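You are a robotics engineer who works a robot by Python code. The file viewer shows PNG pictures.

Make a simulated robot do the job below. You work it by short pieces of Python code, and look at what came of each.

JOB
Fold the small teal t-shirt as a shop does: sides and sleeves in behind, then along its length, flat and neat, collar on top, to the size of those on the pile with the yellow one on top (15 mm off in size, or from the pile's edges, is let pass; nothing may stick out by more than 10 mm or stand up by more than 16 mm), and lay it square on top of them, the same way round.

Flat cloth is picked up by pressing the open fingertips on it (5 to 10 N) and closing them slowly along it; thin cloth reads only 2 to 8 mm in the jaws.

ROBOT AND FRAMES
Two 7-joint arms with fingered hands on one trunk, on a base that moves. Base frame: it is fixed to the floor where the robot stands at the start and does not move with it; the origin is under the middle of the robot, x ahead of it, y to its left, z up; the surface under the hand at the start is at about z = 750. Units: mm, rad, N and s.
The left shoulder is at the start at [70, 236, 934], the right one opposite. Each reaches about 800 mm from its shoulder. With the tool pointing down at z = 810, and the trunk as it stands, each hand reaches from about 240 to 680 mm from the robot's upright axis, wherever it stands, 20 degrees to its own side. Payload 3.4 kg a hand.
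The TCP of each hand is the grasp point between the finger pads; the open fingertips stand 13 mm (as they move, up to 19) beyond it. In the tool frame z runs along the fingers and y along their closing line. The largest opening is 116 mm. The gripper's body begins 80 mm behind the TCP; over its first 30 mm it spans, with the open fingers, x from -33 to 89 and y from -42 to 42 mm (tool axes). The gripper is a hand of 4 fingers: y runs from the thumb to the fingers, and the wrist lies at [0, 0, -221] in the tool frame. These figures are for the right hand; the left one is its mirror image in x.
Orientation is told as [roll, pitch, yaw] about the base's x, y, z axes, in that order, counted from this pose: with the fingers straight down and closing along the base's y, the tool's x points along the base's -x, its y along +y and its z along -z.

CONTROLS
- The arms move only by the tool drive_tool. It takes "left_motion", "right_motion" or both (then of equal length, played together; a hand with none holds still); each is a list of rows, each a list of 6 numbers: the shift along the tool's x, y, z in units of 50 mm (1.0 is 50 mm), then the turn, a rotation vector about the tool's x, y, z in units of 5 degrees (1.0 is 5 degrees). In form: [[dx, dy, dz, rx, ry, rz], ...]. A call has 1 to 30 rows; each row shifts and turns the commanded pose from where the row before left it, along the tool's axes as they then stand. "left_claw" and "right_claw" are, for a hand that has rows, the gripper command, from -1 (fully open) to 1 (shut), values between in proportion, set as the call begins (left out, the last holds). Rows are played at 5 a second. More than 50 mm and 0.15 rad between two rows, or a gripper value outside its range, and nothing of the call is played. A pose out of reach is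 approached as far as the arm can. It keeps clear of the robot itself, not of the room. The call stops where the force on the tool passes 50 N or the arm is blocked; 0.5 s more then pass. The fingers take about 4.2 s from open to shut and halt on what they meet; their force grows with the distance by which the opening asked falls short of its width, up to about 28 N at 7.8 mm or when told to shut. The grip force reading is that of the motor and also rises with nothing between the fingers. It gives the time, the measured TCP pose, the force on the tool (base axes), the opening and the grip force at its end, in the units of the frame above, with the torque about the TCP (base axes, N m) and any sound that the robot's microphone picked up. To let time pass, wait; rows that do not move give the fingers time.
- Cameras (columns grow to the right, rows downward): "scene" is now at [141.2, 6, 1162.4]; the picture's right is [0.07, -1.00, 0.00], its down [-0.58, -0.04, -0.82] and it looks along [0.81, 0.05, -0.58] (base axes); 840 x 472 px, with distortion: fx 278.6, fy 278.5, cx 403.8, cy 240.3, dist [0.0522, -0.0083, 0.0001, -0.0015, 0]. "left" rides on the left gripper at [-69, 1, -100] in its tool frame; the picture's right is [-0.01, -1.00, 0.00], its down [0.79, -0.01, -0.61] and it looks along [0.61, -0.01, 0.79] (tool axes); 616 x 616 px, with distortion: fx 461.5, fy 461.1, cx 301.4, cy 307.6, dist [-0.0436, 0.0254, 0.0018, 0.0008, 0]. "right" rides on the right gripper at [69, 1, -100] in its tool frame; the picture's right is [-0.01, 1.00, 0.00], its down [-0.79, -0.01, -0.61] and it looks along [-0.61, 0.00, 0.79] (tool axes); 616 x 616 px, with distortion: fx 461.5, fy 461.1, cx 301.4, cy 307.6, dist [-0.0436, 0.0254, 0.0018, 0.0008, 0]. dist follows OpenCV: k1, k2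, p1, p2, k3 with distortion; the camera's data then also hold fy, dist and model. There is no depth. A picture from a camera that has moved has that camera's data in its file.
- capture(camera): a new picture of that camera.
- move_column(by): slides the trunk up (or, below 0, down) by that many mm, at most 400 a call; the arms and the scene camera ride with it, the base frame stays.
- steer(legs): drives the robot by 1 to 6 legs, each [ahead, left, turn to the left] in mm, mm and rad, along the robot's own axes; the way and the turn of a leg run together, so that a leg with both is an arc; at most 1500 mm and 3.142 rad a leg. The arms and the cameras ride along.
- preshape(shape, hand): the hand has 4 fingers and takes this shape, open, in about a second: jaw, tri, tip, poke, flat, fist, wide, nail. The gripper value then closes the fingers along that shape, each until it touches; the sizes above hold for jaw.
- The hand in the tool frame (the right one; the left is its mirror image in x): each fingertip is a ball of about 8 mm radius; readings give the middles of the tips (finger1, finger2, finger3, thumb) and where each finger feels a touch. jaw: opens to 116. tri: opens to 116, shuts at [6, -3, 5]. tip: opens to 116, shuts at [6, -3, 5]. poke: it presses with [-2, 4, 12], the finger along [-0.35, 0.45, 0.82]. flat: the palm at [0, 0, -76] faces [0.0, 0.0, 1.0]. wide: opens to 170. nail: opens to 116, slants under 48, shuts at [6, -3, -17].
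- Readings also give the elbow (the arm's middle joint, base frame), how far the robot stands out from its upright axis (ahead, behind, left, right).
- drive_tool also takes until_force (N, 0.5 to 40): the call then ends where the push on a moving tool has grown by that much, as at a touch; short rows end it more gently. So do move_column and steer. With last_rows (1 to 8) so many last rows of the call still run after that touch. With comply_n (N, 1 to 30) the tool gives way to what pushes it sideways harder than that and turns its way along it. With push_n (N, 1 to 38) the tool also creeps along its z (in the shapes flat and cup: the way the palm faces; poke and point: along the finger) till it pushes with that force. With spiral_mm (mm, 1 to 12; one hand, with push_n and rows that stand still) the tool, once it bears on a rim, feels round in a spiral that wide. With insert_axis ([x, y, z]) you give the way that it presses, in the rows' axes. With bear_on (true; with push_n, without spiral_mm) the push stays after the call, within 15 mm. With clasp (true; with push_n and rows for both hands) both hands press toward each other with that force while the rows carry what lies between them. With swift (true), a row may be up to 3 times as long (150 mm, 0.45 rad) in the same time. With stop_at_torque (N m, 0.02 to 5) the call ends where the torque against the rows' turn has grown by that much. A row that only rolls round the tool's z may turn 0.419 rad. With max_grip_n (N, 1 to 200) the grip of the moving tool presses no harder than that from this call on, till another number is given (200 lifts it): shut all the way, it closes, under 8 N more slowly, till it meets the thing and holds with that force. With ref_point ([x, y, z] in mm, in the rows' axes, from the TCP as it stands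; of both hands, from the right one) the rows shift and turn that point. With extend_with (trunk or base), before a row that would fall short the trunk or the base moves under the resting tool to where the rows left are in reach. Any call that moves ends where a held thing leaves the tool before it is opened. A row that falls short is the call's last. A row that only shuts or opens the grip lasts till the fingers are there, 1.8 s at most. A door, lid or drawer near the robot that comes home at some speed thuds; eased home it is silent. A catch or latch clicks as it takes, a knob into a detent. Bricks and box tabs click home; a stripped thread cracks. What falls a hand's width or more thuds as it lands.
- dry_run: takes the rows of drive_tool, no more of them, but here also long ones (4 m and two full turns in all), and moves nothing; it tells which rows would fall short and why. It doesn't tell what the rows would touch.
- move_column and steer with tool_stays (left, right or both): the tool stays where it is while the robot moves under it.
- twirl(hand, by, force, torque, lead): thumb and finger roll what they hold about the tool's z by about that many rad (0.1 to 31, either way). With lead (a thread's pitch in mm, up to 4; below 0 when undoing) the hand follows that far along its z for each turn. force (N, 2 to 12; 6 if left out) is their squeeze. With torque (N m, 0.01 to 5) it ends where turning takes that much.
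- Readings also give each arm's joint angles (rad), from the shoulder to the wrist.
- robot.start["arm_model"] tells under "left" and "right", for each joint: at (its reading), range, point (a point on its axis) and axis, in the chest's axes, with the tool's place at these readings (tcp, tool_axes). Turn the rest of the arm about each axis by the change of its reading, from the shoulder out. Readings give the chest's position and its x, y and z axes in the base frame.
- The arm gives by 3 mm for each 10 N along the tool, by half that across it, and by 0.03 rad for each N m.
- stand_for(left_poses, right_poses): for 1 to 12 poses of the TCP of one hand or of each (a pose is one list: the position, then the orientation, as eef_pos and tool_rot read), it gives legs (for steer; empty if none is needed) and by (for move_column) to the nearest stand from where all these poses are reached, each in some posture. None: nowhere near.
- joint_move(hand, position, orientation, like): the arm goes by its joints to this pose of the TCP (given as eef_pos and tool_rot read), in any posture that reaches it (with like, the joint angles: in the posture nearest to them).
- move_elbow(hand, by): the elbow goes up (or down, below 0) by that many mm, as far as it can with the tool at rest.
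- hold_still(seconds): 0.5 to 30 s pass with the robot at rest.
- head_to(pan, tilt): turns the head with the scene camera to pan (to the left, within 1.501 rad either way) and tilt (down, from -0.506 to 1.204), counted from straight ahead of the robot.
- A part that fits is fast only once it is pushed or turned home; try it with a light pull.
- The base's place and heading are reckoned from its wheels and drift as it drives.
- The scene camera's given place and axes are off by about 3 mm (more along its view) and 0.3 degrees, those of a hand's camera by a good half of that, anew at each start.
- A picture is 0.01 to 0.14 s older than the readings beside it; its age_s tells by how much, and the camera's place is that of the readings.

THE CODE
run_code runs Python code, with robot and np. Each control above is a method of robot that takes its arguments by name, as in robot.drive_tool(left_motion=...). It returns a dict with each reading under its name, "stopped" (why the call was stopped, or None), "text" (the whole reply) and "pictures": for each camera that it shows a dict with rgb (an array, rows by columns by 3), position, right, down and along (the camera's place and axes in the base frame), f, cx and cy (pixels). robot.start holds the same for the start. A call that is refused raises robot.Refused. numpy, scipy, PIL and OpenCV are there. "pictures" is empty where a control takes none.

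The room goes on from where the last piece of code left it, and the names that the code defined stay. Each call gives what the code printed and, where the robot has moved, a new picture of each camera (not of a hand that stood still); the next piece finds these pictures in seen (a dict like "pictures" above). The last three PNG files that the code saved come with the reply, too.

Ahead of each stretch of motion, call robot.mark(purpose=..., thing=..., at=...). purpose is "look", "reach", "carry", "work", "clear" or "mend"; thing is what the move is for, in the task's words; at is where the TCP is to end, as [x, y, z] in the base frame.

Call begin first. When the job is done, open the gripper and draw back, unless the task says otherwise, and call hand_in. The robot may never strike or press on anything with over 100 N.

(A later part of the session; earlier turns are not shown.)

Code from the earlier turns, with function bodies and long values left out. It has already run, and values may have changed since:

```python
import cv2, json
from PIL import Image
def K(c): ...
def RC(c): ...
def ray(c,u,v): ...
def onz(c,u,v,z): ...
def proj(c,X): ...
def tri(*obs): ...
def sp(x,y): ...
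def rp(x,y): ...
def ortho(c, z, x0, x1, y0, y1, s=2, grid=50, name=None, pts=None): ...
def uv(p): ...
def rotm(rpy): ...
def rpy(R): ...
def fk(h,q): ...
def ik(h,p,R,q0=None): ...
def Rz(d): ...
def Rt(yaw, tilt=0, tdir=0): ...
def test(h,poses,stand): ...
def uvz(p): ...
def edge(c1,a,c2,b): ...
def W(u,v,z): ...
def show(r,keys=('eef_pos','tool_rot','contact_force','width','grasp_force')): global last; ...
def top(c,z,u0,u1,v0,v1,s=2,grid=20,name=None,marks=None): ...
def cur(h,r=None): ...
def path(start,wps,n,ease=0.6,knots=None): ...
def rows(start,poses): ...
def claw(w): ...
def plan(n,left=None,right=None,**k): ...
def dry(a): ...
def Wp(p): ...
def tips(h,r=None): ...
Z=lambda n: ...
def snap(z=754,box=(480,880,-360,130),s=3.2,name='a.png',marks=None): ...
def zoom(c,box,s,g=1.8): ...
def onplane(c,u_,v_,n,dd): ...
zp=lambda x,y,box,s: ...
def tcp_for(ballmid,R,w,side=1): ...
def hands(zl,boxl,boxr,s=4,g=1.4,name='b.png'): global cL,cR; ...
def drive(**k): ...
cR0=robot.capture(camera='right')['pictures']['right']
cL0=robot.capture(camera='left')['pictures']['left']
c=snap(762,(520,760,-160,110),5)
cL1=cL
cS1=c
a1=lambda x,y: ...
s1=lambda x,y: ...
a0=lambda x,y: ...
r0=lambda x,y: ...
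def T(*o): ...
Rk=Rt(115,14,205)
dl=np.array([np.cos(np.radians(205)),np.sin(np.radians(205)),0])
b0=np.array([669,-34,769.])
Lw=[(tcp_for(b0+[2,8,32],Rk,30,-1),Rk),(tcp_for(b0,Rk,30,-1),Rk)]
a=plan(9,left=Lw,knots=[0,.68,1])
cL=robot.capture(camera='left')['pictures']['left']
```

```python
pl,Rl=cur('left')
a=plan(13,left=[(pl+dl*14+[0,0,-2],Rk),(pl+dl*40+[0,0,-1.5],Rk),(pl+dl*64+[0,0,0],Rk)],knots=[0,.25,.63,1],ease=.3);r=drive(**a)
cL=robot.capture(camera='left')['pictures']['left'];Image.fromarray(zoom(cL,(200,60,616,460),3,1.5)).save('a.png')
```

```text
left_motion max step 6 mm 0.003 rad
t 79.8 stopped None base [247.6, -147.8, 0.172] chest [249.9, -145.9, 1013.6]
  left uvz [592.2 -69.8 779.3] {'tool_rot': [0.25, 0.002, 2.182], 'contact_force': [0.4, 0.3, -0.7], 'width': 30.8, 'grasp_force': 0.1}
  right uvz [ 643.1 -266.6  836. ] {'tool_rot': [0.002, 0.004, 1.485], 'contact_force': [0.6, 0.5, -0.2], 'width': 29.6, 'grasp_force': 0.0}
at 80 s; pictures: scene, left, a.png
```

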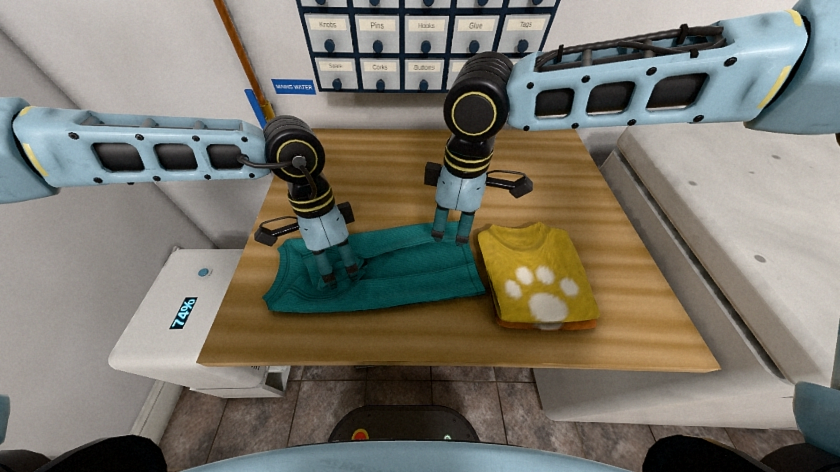

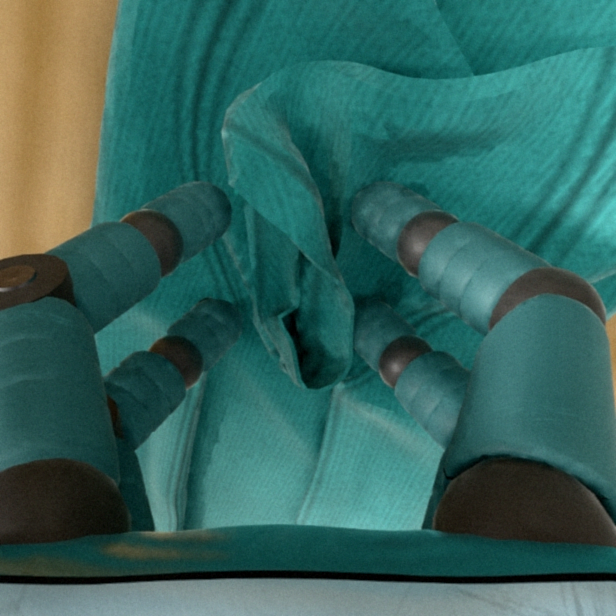

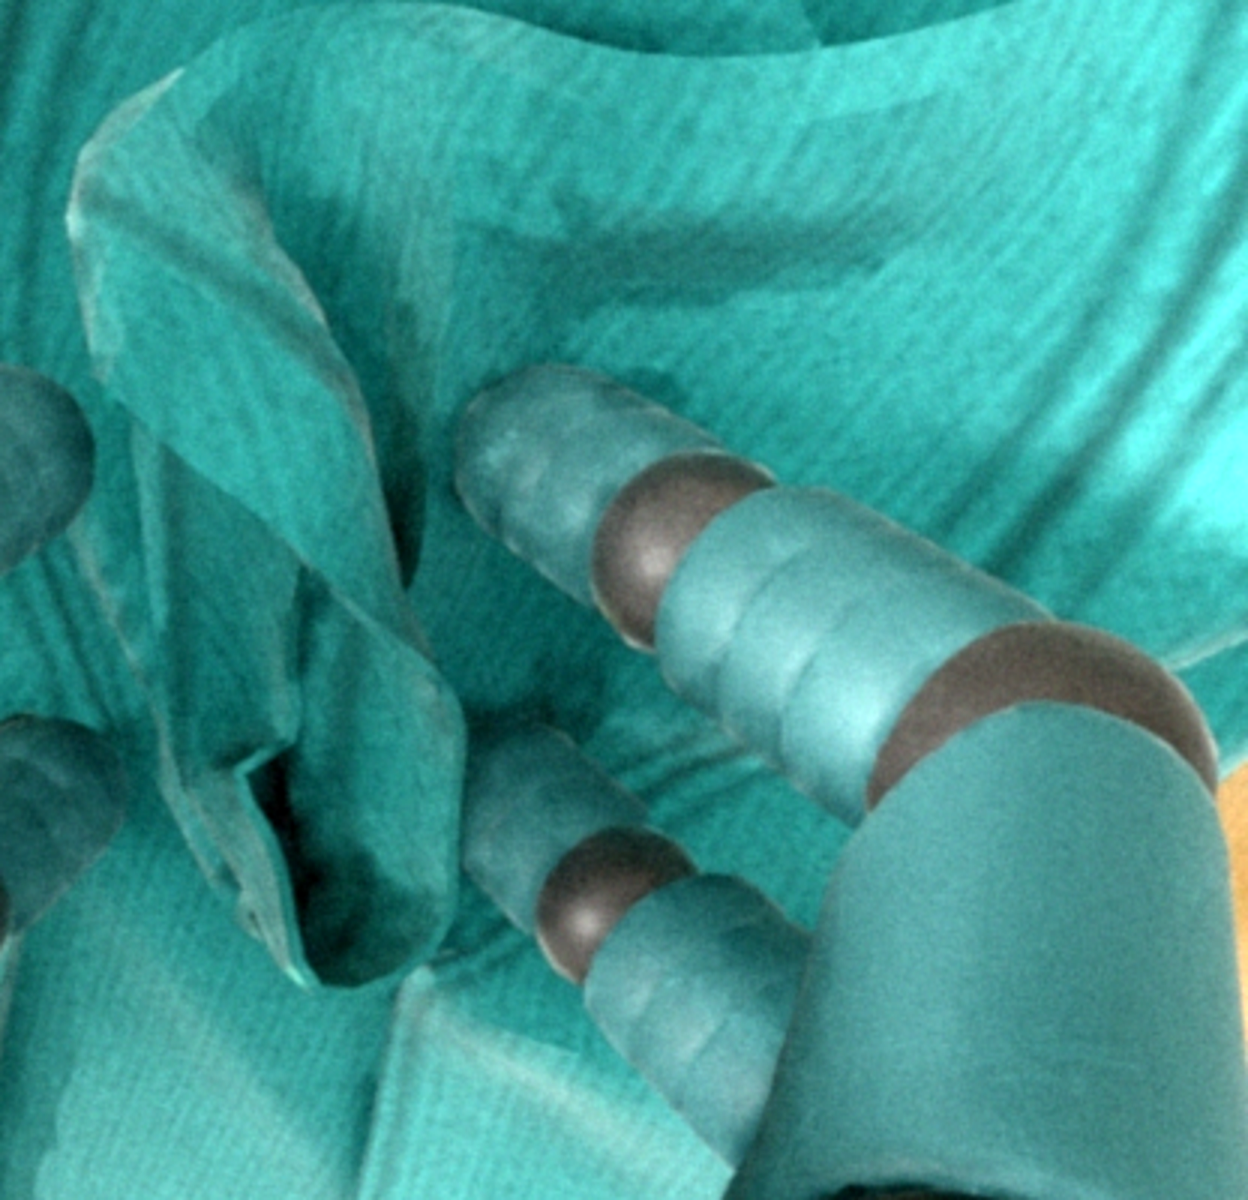

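```python
c=snap(756,(460,780,-380,130),3.2);print(tips('left'))
cL2=cL;cS2=c
Image.fromarray(zoom(cS2,(260,210,400,320),10,1.8)).save('b.png')
```

```text
[[563.3, -62.2, 781.3], [579.3, -96.1, 781.1], [620.0, -77.3, 768.3], [603.6, -43.5, 768.6]]
at 80 s; pictures: a.png, b.png
```

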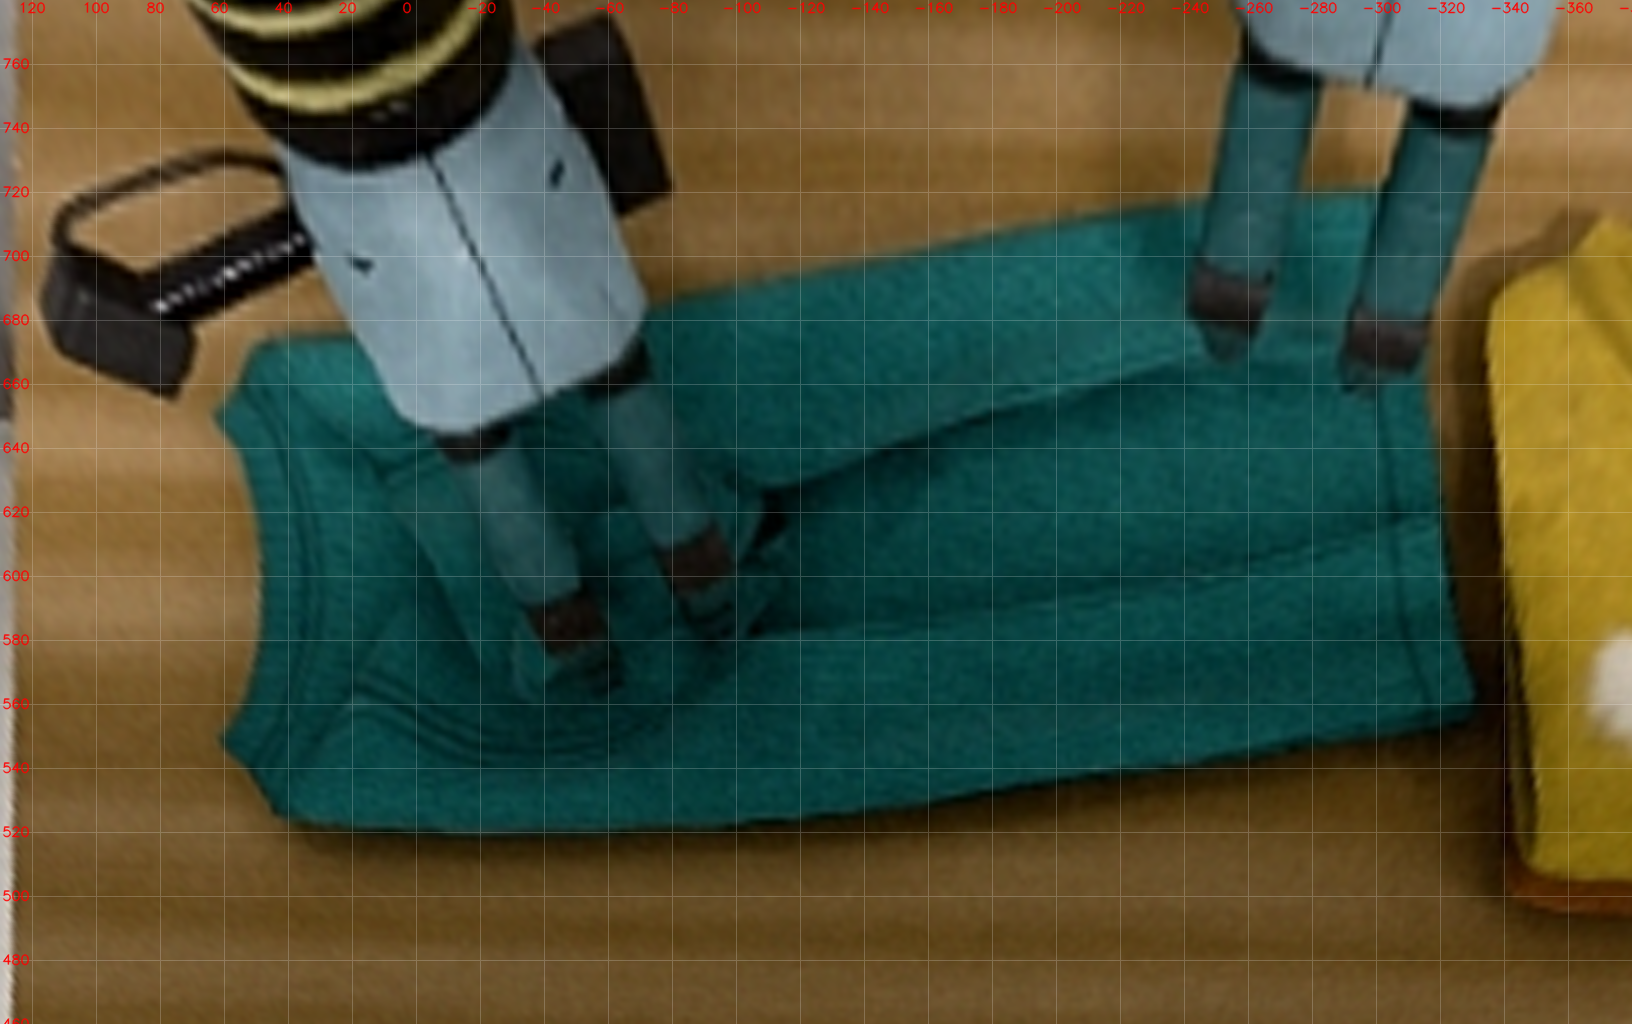

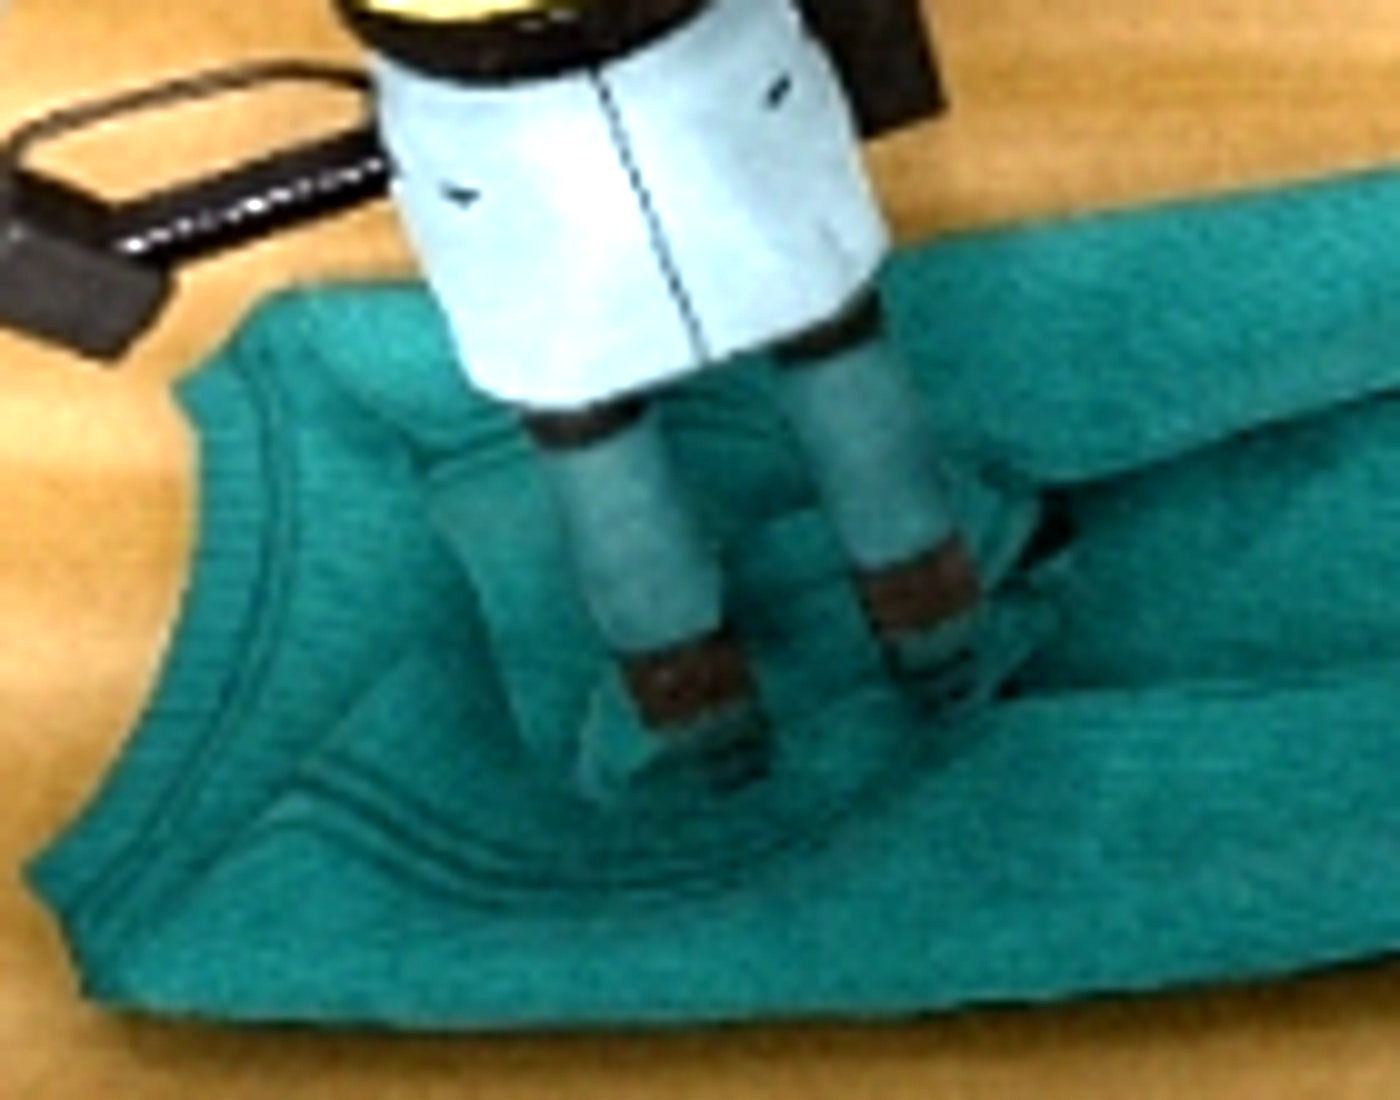

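```python
cR2=robot.capture(camera='right')['pictures']['right']
im=zoom(cR2,(320,380,520,590),6,1.8).copy()
for t in tips('left'):
    q=proj(cR2,W(*t))[0];cv2.circle(im,(int((q[0]-320+.5)*6),int((q[1]-380+.5)*6)),5,(255,0,255),2)
Image.fromarray(im).save('a.png')
a2=lambda x,y:(cL2,*zp(x,y,(200,60),3))
for z in (765,775,785): print(z,[uv(onz(*a2(*q),z)) for q in [(72,210),(250,190),(455,700),(440,930),(310,985),(165,780),(105,390)]])
```

```text
765 [array([555.3, -49.6]), array([568.6, -40.3]), array([607.3, -74.9]), array([ 621.4, -103.6]), array([ 613.4, -122. ]), array([ 586. , -103.3]), array([563.7, -63.5])]
775 [array([558. , -44.9]), array([570. , -36.5]), array([605.3, -68. ]), array([618.2, -94.2]), array([ 610.8, -110.9]), array([585.9, -93.9]), array([565.6, -57.6])]
785 [array([560.6, -40.2]), array([571.5, -32.6]), array([603.3, -61.1]), array([614.9, -84.7]), array([608.3, -99.8]), array([585.8, -84.5]), array([567.5, -51.7])]
at 80 s; pictures: a.png
```

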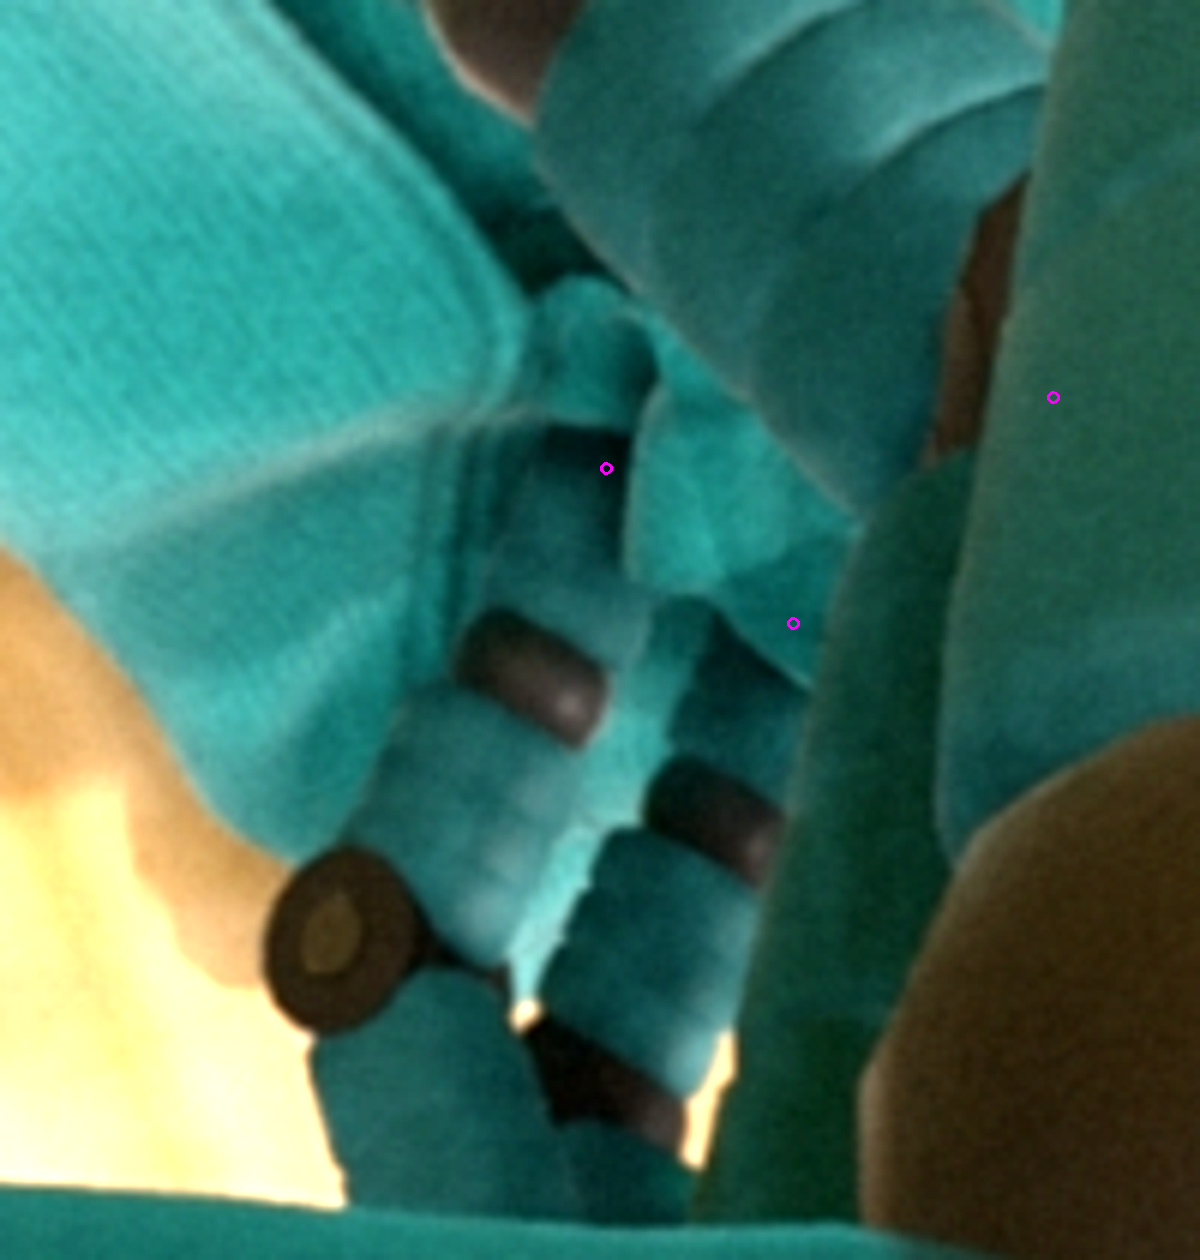

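```python
r2=lambda x,y:(cR2,*zp(x,y,(320,380),6));s2=lambda x,y:(cS2,*zp(x,y,(260,210),10))
for q in [(455,700),(460,820),(440,930)]: print(q,T(a2(*q),r2(628,578)),T(a2(*q),r2(720,585)))
print('loop',T(a2(310,985),r2(655,390)),T(a2(310,985),s2(1040,500)),T(a2(310,985),s2(990,585)))
print('tipcorner',T(a2(72,210),s2(590,795)),T(a2(72,210),s2(575,765)),T(a2(72,210),s2(600,700)))
print('armpit',T(a2(425,975),r2(505,385)))
```

```text
(455, 700) (array([613. , -68.5, 774.1]), [7.4, 7.4]) (array([608.3, -67. , 776.3]), [3.2, 3.2])
(460, 820) (array([616. , -76.6, 779.4]), [4.5, 4.5]) (array([611.3, -74.8, 781.5]), [0.5, 0.5])
(440, 930) (array([617.9, -85. , 784.8]), [2.8, 2.8]) (array([613.3, -82.9, 786.9]), [1.0, 1.0])
loop (array([ 612.2, -105.9,  779.5]), [2.5, 2.5]) (array([ 611.5, -111.5,  774.9]), [0.7, 0.7]) (array([ 603.1, -105.2,  775.1]), [7.8, 7.8])
tipcorner (array([555.7, -42.4, 775.3]), [3.3, 3.3]) (array([557.8, -40.2, 781.1]), [2.5, 2.5]) (array([562.9, -41.1, 787.4]), [2.6, 2.6])
armpit (array([ 624.5, -102.8,  773.5]), [3.7, 3.7])
at 80 s; pictures: none, as the robot has not moved
```

```python
robot.mark(purpose='mend',thing='take the far cuff by its edge and lay the sleeve flat again',at=Wp((586,-73,778)))
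a=plan(5,left=[((588,-72,782),Rt(119,8,207)),((585,-74,777.5),Rt(122))])
r=drive(**a,left_claw=claw(40));print(tips('left'))
c0=robot.capture(camera='left')['pictures']['left']
r=drive(left_motion=Z(8),left_claw=1)
cL=robot.capture(camera='left')['pictures']['left']
Image.fromarray(np.hstack([zoom(c0,(170,50,450,440),3,1.5),zoom(cL,(170,50,450,440),3,1.5)])).save('a.png')
```

```text
left_motion max step 3 mm 0.072 rad
t 81.8 stopped None base [247.6, -147.8, 0.172] chest [249.8, -146.0, 1013.8]
  left uvz [584.4 -73.9 777.6] {'tool_rot': [0.0, 0.0, 2.3], 'contact_force': [-0.6, -0.2, 0.4], 'width': 40.0, 'grasp_force': 0.1}
  right uvz [ 643.1 -266.6  835.9] {'tool_rot': [0.002, 0.004, 1.485], 'contact_force': [0.7, 0.6, 0.1], 'width': 29.6, 'grasp_force': 0.0}
[[550.8, -72.3, 772.2], [571.5, -105.0, 773.6], [618.8, -75.1, 772.5], [597.6, -43.3, 771.8]]
t 85.5 stopped None base [247.6, -147.8, 0.172] chest [249.8, -146.0, 1013.8]
  left uvz [584.3 -73.9 777.5] {'tool_rot': [0.002, -0.002, 2.3], 'contact_force': [-0.5, -0.2, 0.4], 'width': 0.0, 'grasp_force': 27.6}
  right uvz [ 643.1 -266.7  835.9] {'tool_rot': [0.002, 0.004, 1.485], 'contact_force': [0.6, 0.3, -0.1], 'width': 29.6, 'grasp_force': 0.1}
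at 86 s; pictures: scene, left, a.png
```

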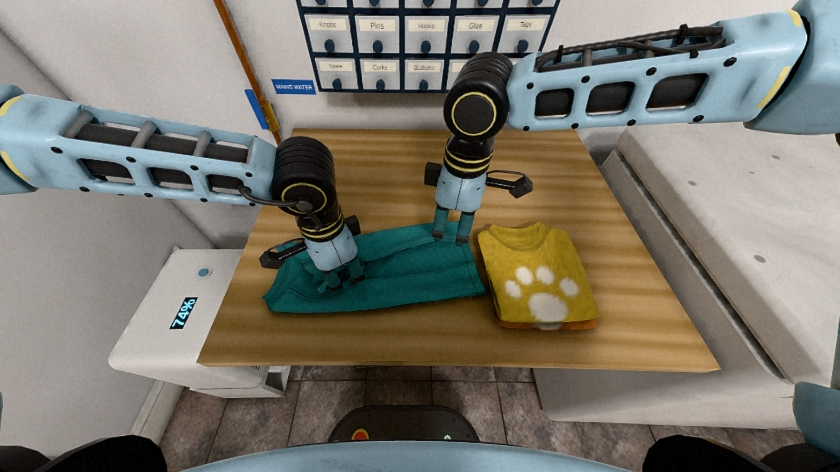

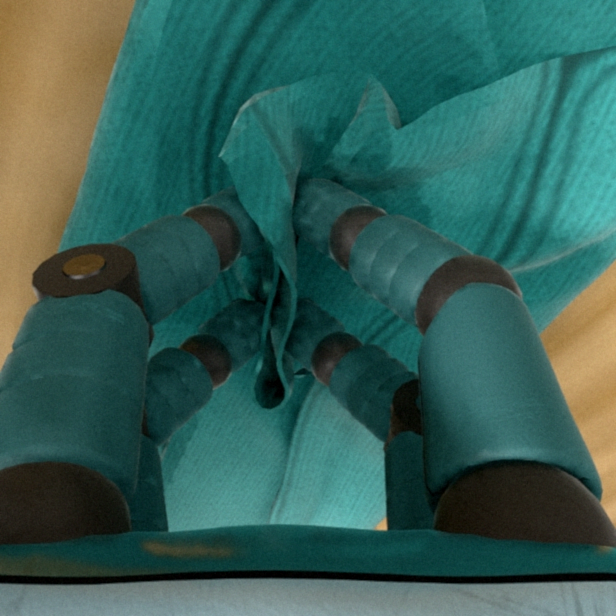

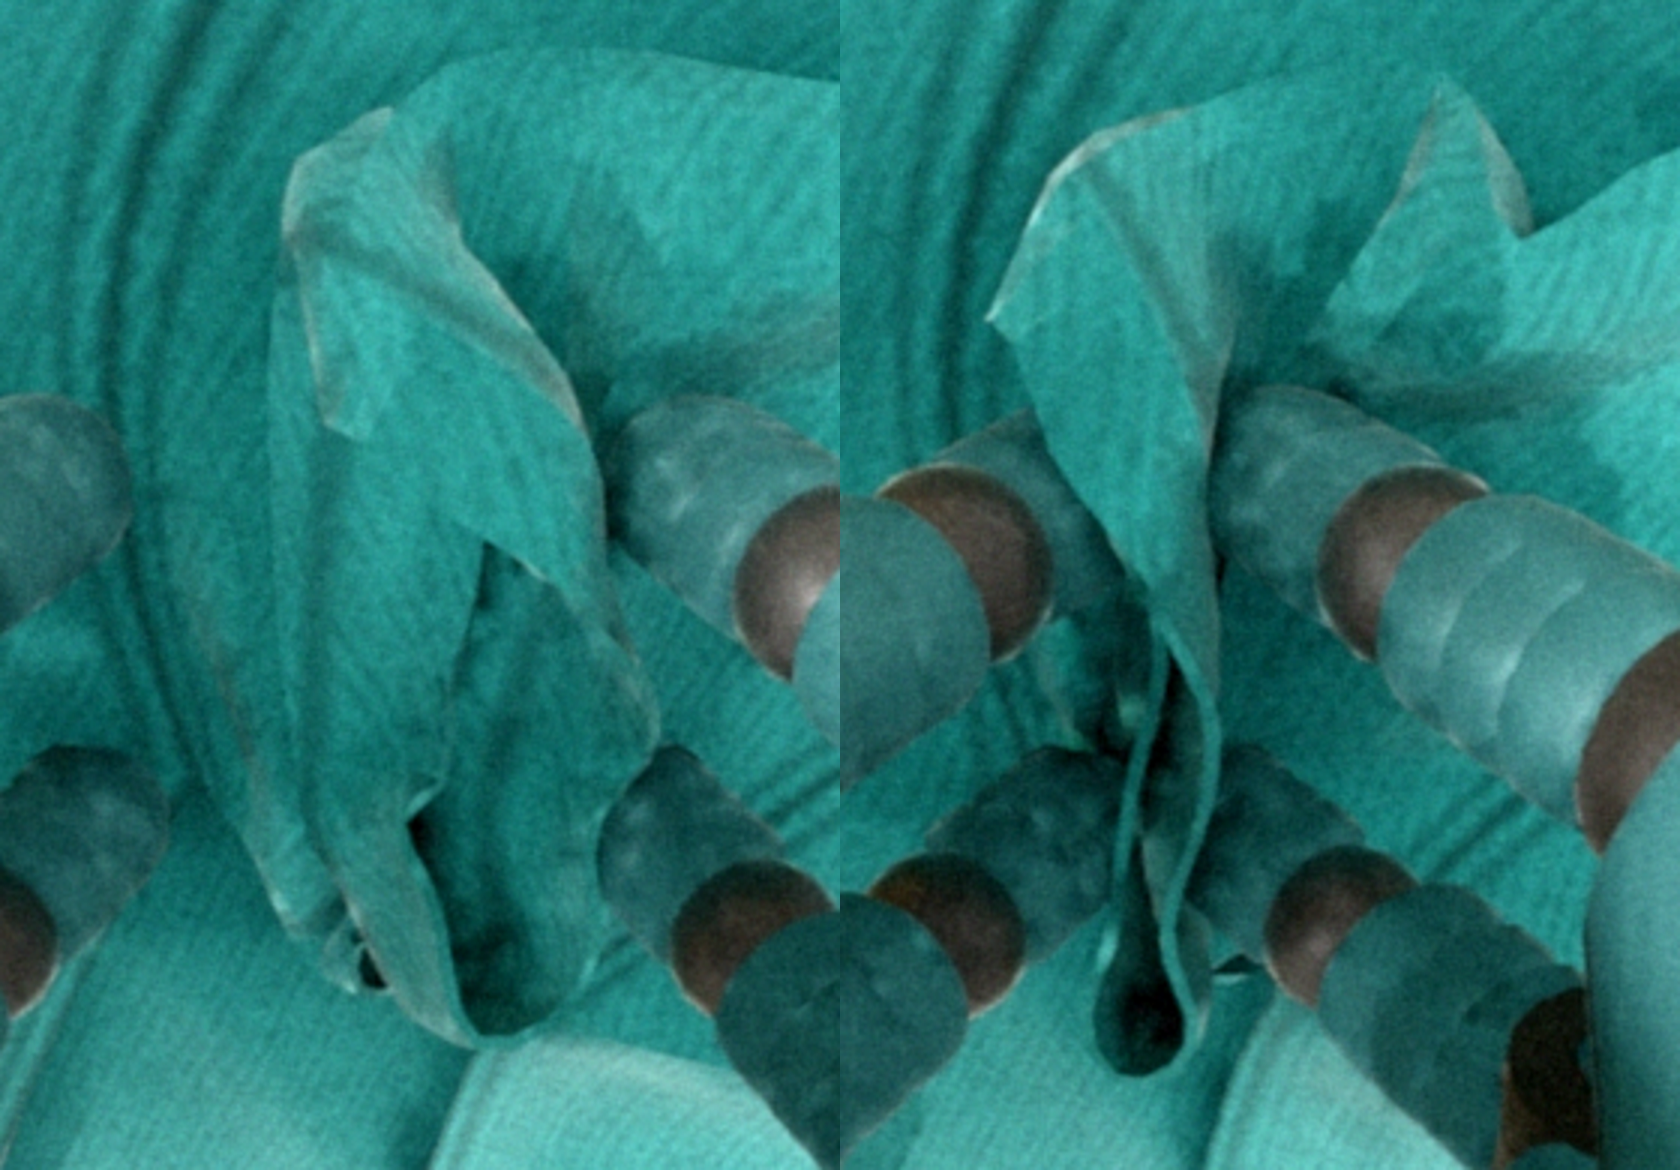

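```python
a=plan(7,left=[((622,-68,818),Rt(110,8,40))])
r=drive(**a);c=snap(758,(480,740,-250,110),4)
cL=robot.capture(camera='left')['pictures']['left'];cR=robot.capture(camera='right')['pictures']['right']
Image.fromarray(np.hstack([zoom(cL,(150,50,450,450),3,1.5),zoom(cR,(300,380,500,580),6,1.5)])).save('b.png')
```

```text
left_motion max step 10 mm 0.046 rad
t 87.5 stopped None base [247.6, -147.8, 0.172] chest [249.8, -146.0, 1013.8]
  left uvz [621.1 -68.3 817.6] {'tool_rot': [-0.134, -0.044, 2.1], 'contact_force': [-0.6, -0.1, 0.1], 'width': 0.0, 'grasp_force': 27.9}
  right uvz [ 643.  -266.7  835.9] {'tool_rot': [0.002, 0.004, 1.485], 'contact_force': [0.7, 0.5, -0.2], 'width': 29.6, 'grasp_force': 0.1}
at 87 s; pictures: scene, left, a.png
```

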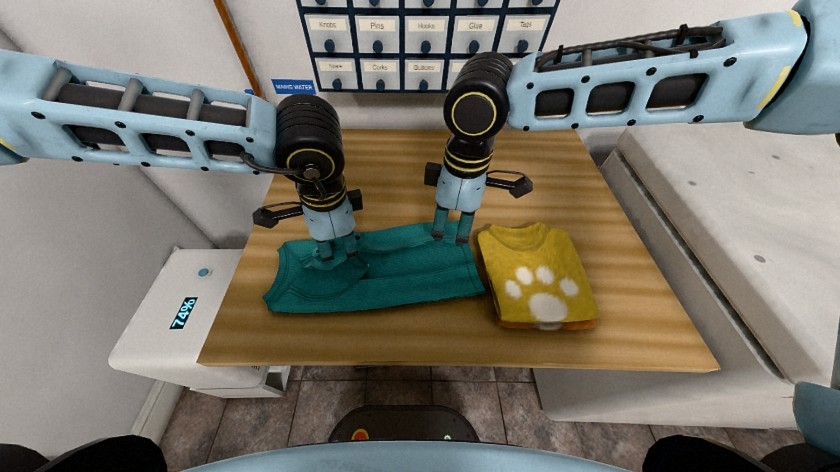

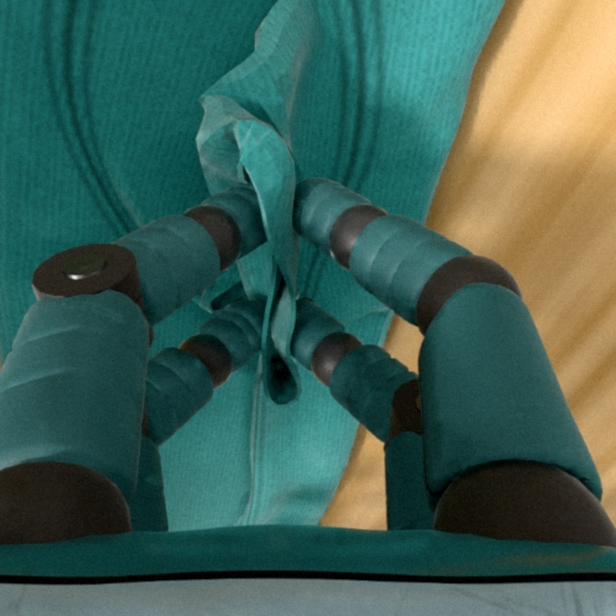

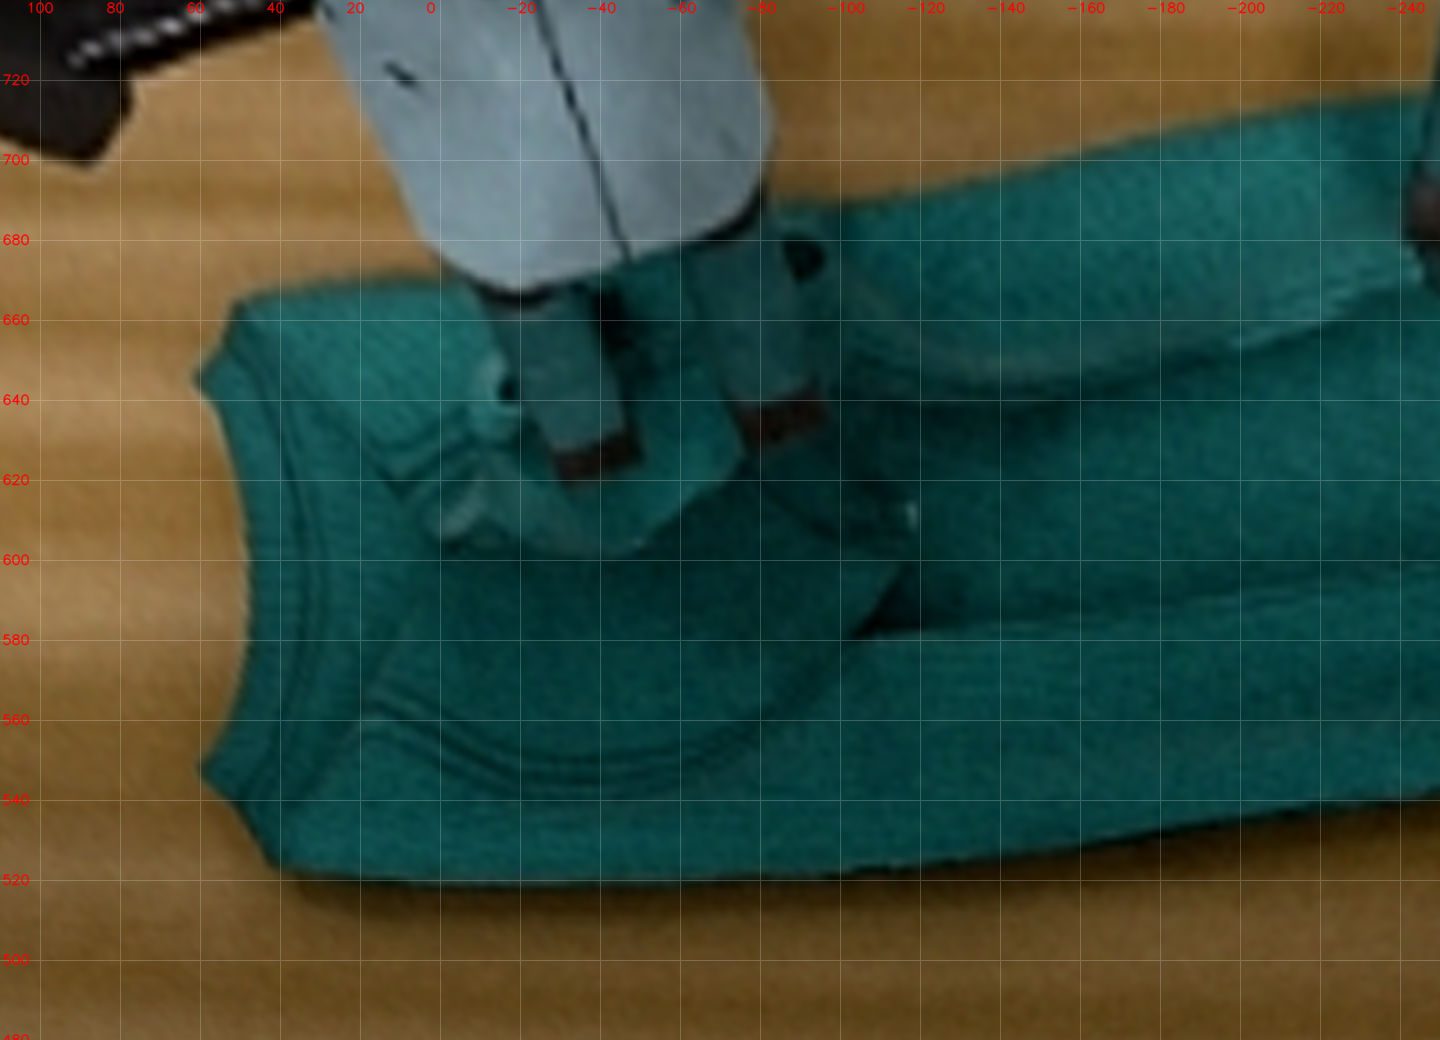

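```python
a=plan(12,left=[((678,-64,868),Rt(94,16,80)),((716,-63,856),Rt(82,14,90))],knots=[0,.62,1])
r=drive(**a);c=snap(756,(480,780,-340,110),3.5)
cL=robot.capture(camera='left')['pictures']['left'];cR=robot.capture(camera='right')['pictures']['right']
top(cL,756,560,800,-160,100,4,grid=10,name='b.png');
```

```text
left_motion max step 13 mm 0.062 rad
t 90.3 stopped None base [247.6, -147.8, 0.172] chest [250.2, -146.2, 1013.8]
  left uvz [716.1 -63.5 856.3] {'tool_rot': [0.033, -0.25, 1.602], 'contact_force': [-0.5, 0.7, 0.2], 'width': 0.0, 'grasp_force': 28.1}
  right uvz [ 643.  -266.9  835.9] {'tool_rot': [0.002, 0.004, 1.485], 'contact_force': [0.7, 0.4, -0.1], 'width': 29.6, 'grasp_force': 0.1}
at 91 s; pictures: scene, left, a.png, b.png
```

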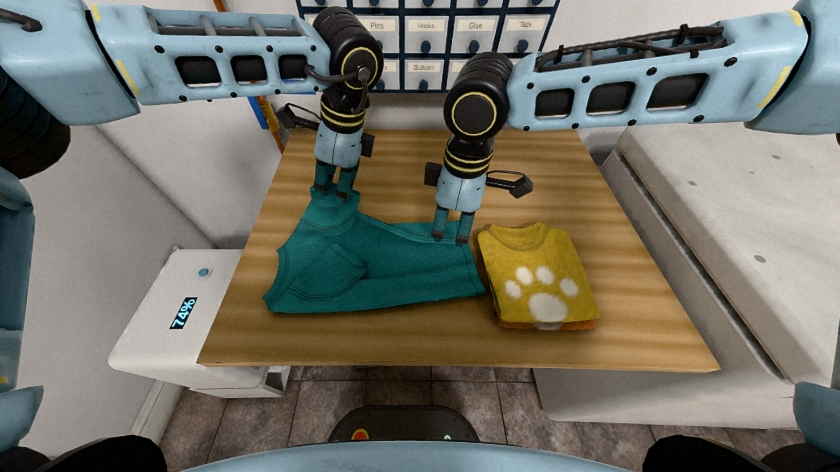

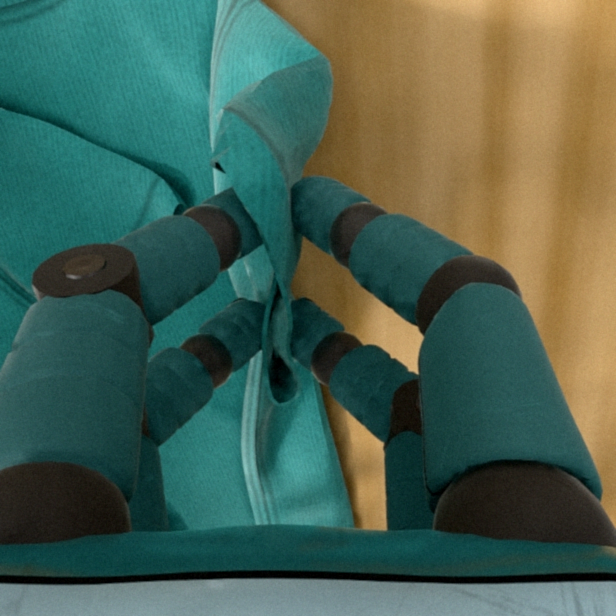

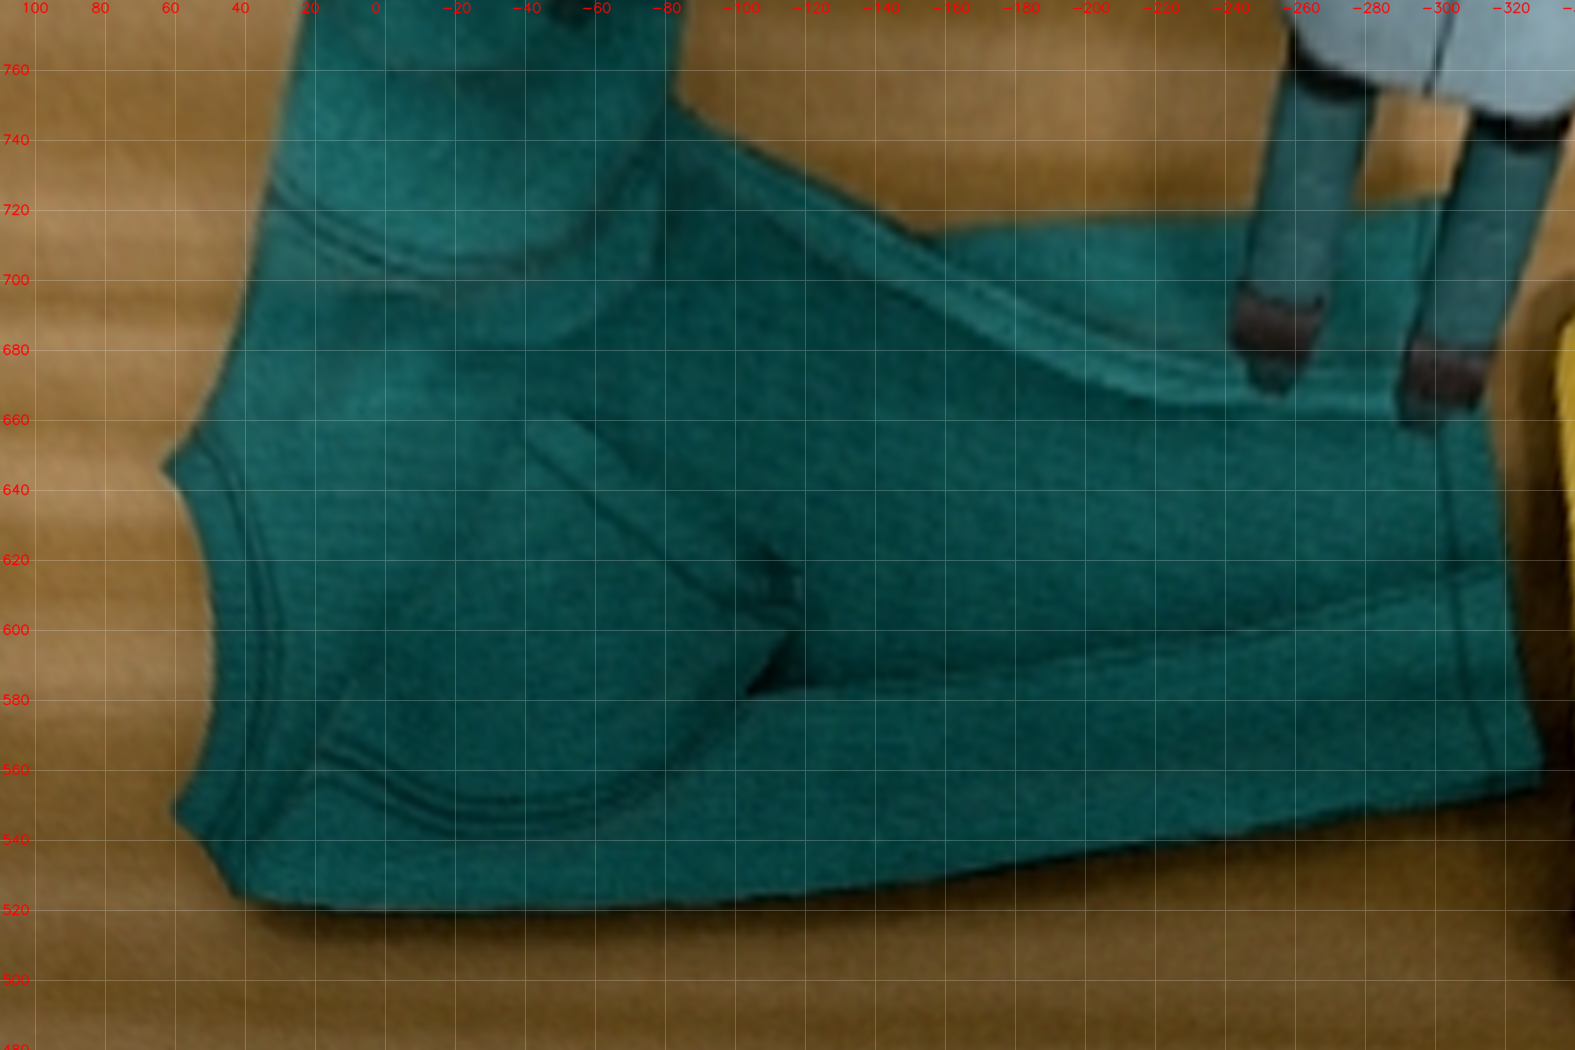

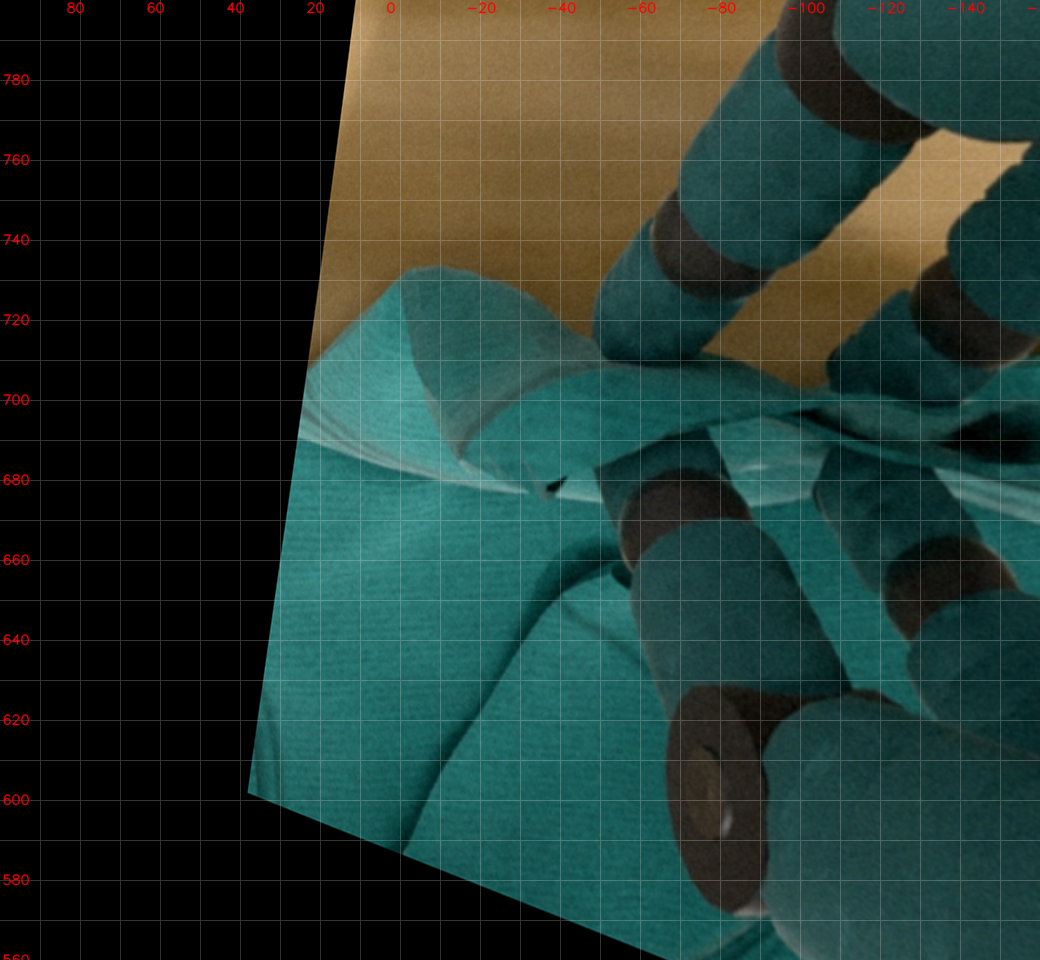

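```python
a=plan(17,left=[((729,-63,855),Rt(82,12,90)),((700,-63,850),Rt(92,16,60)),((655,-64,817),Rt(108,24,40)),((612,-64,788),Rt(121,30,33))],knots=[0,.16,.36,.68,1],ease=.4)
r=drive(**a);c=snap(756,(480,780,-340,110),3.5)
cL=robot.capture(camera='left')['pictures']['left']
top(cL,758,540,780,-160,100,4,grid=10,name='b.png');
```

```text
left_motion max step 13 mm 0.078 rad
t 94.6 stopped None base [247.6, -147.8, 0.172] chest [249.8, -146.2, 1014.3]
  left uvz [612.3 -63.9 788.9] {'tool_rot': [-0.518, -0.012, 2.283], 'contact_force': [0.5, -0.2, 1.4], 'width': 0.0, 'grasp_force': 28.8}
  right uvz [ 643.  -266.8  835.9] {'tool_rot': [0.002, 0.004, 1.485], 'contact_force': [0.6, 0.3, -0.1], 'width': 29.6, 'grasp_force': 0.1}
at 95 s; pictures: scene, left, a.png, b.png
```

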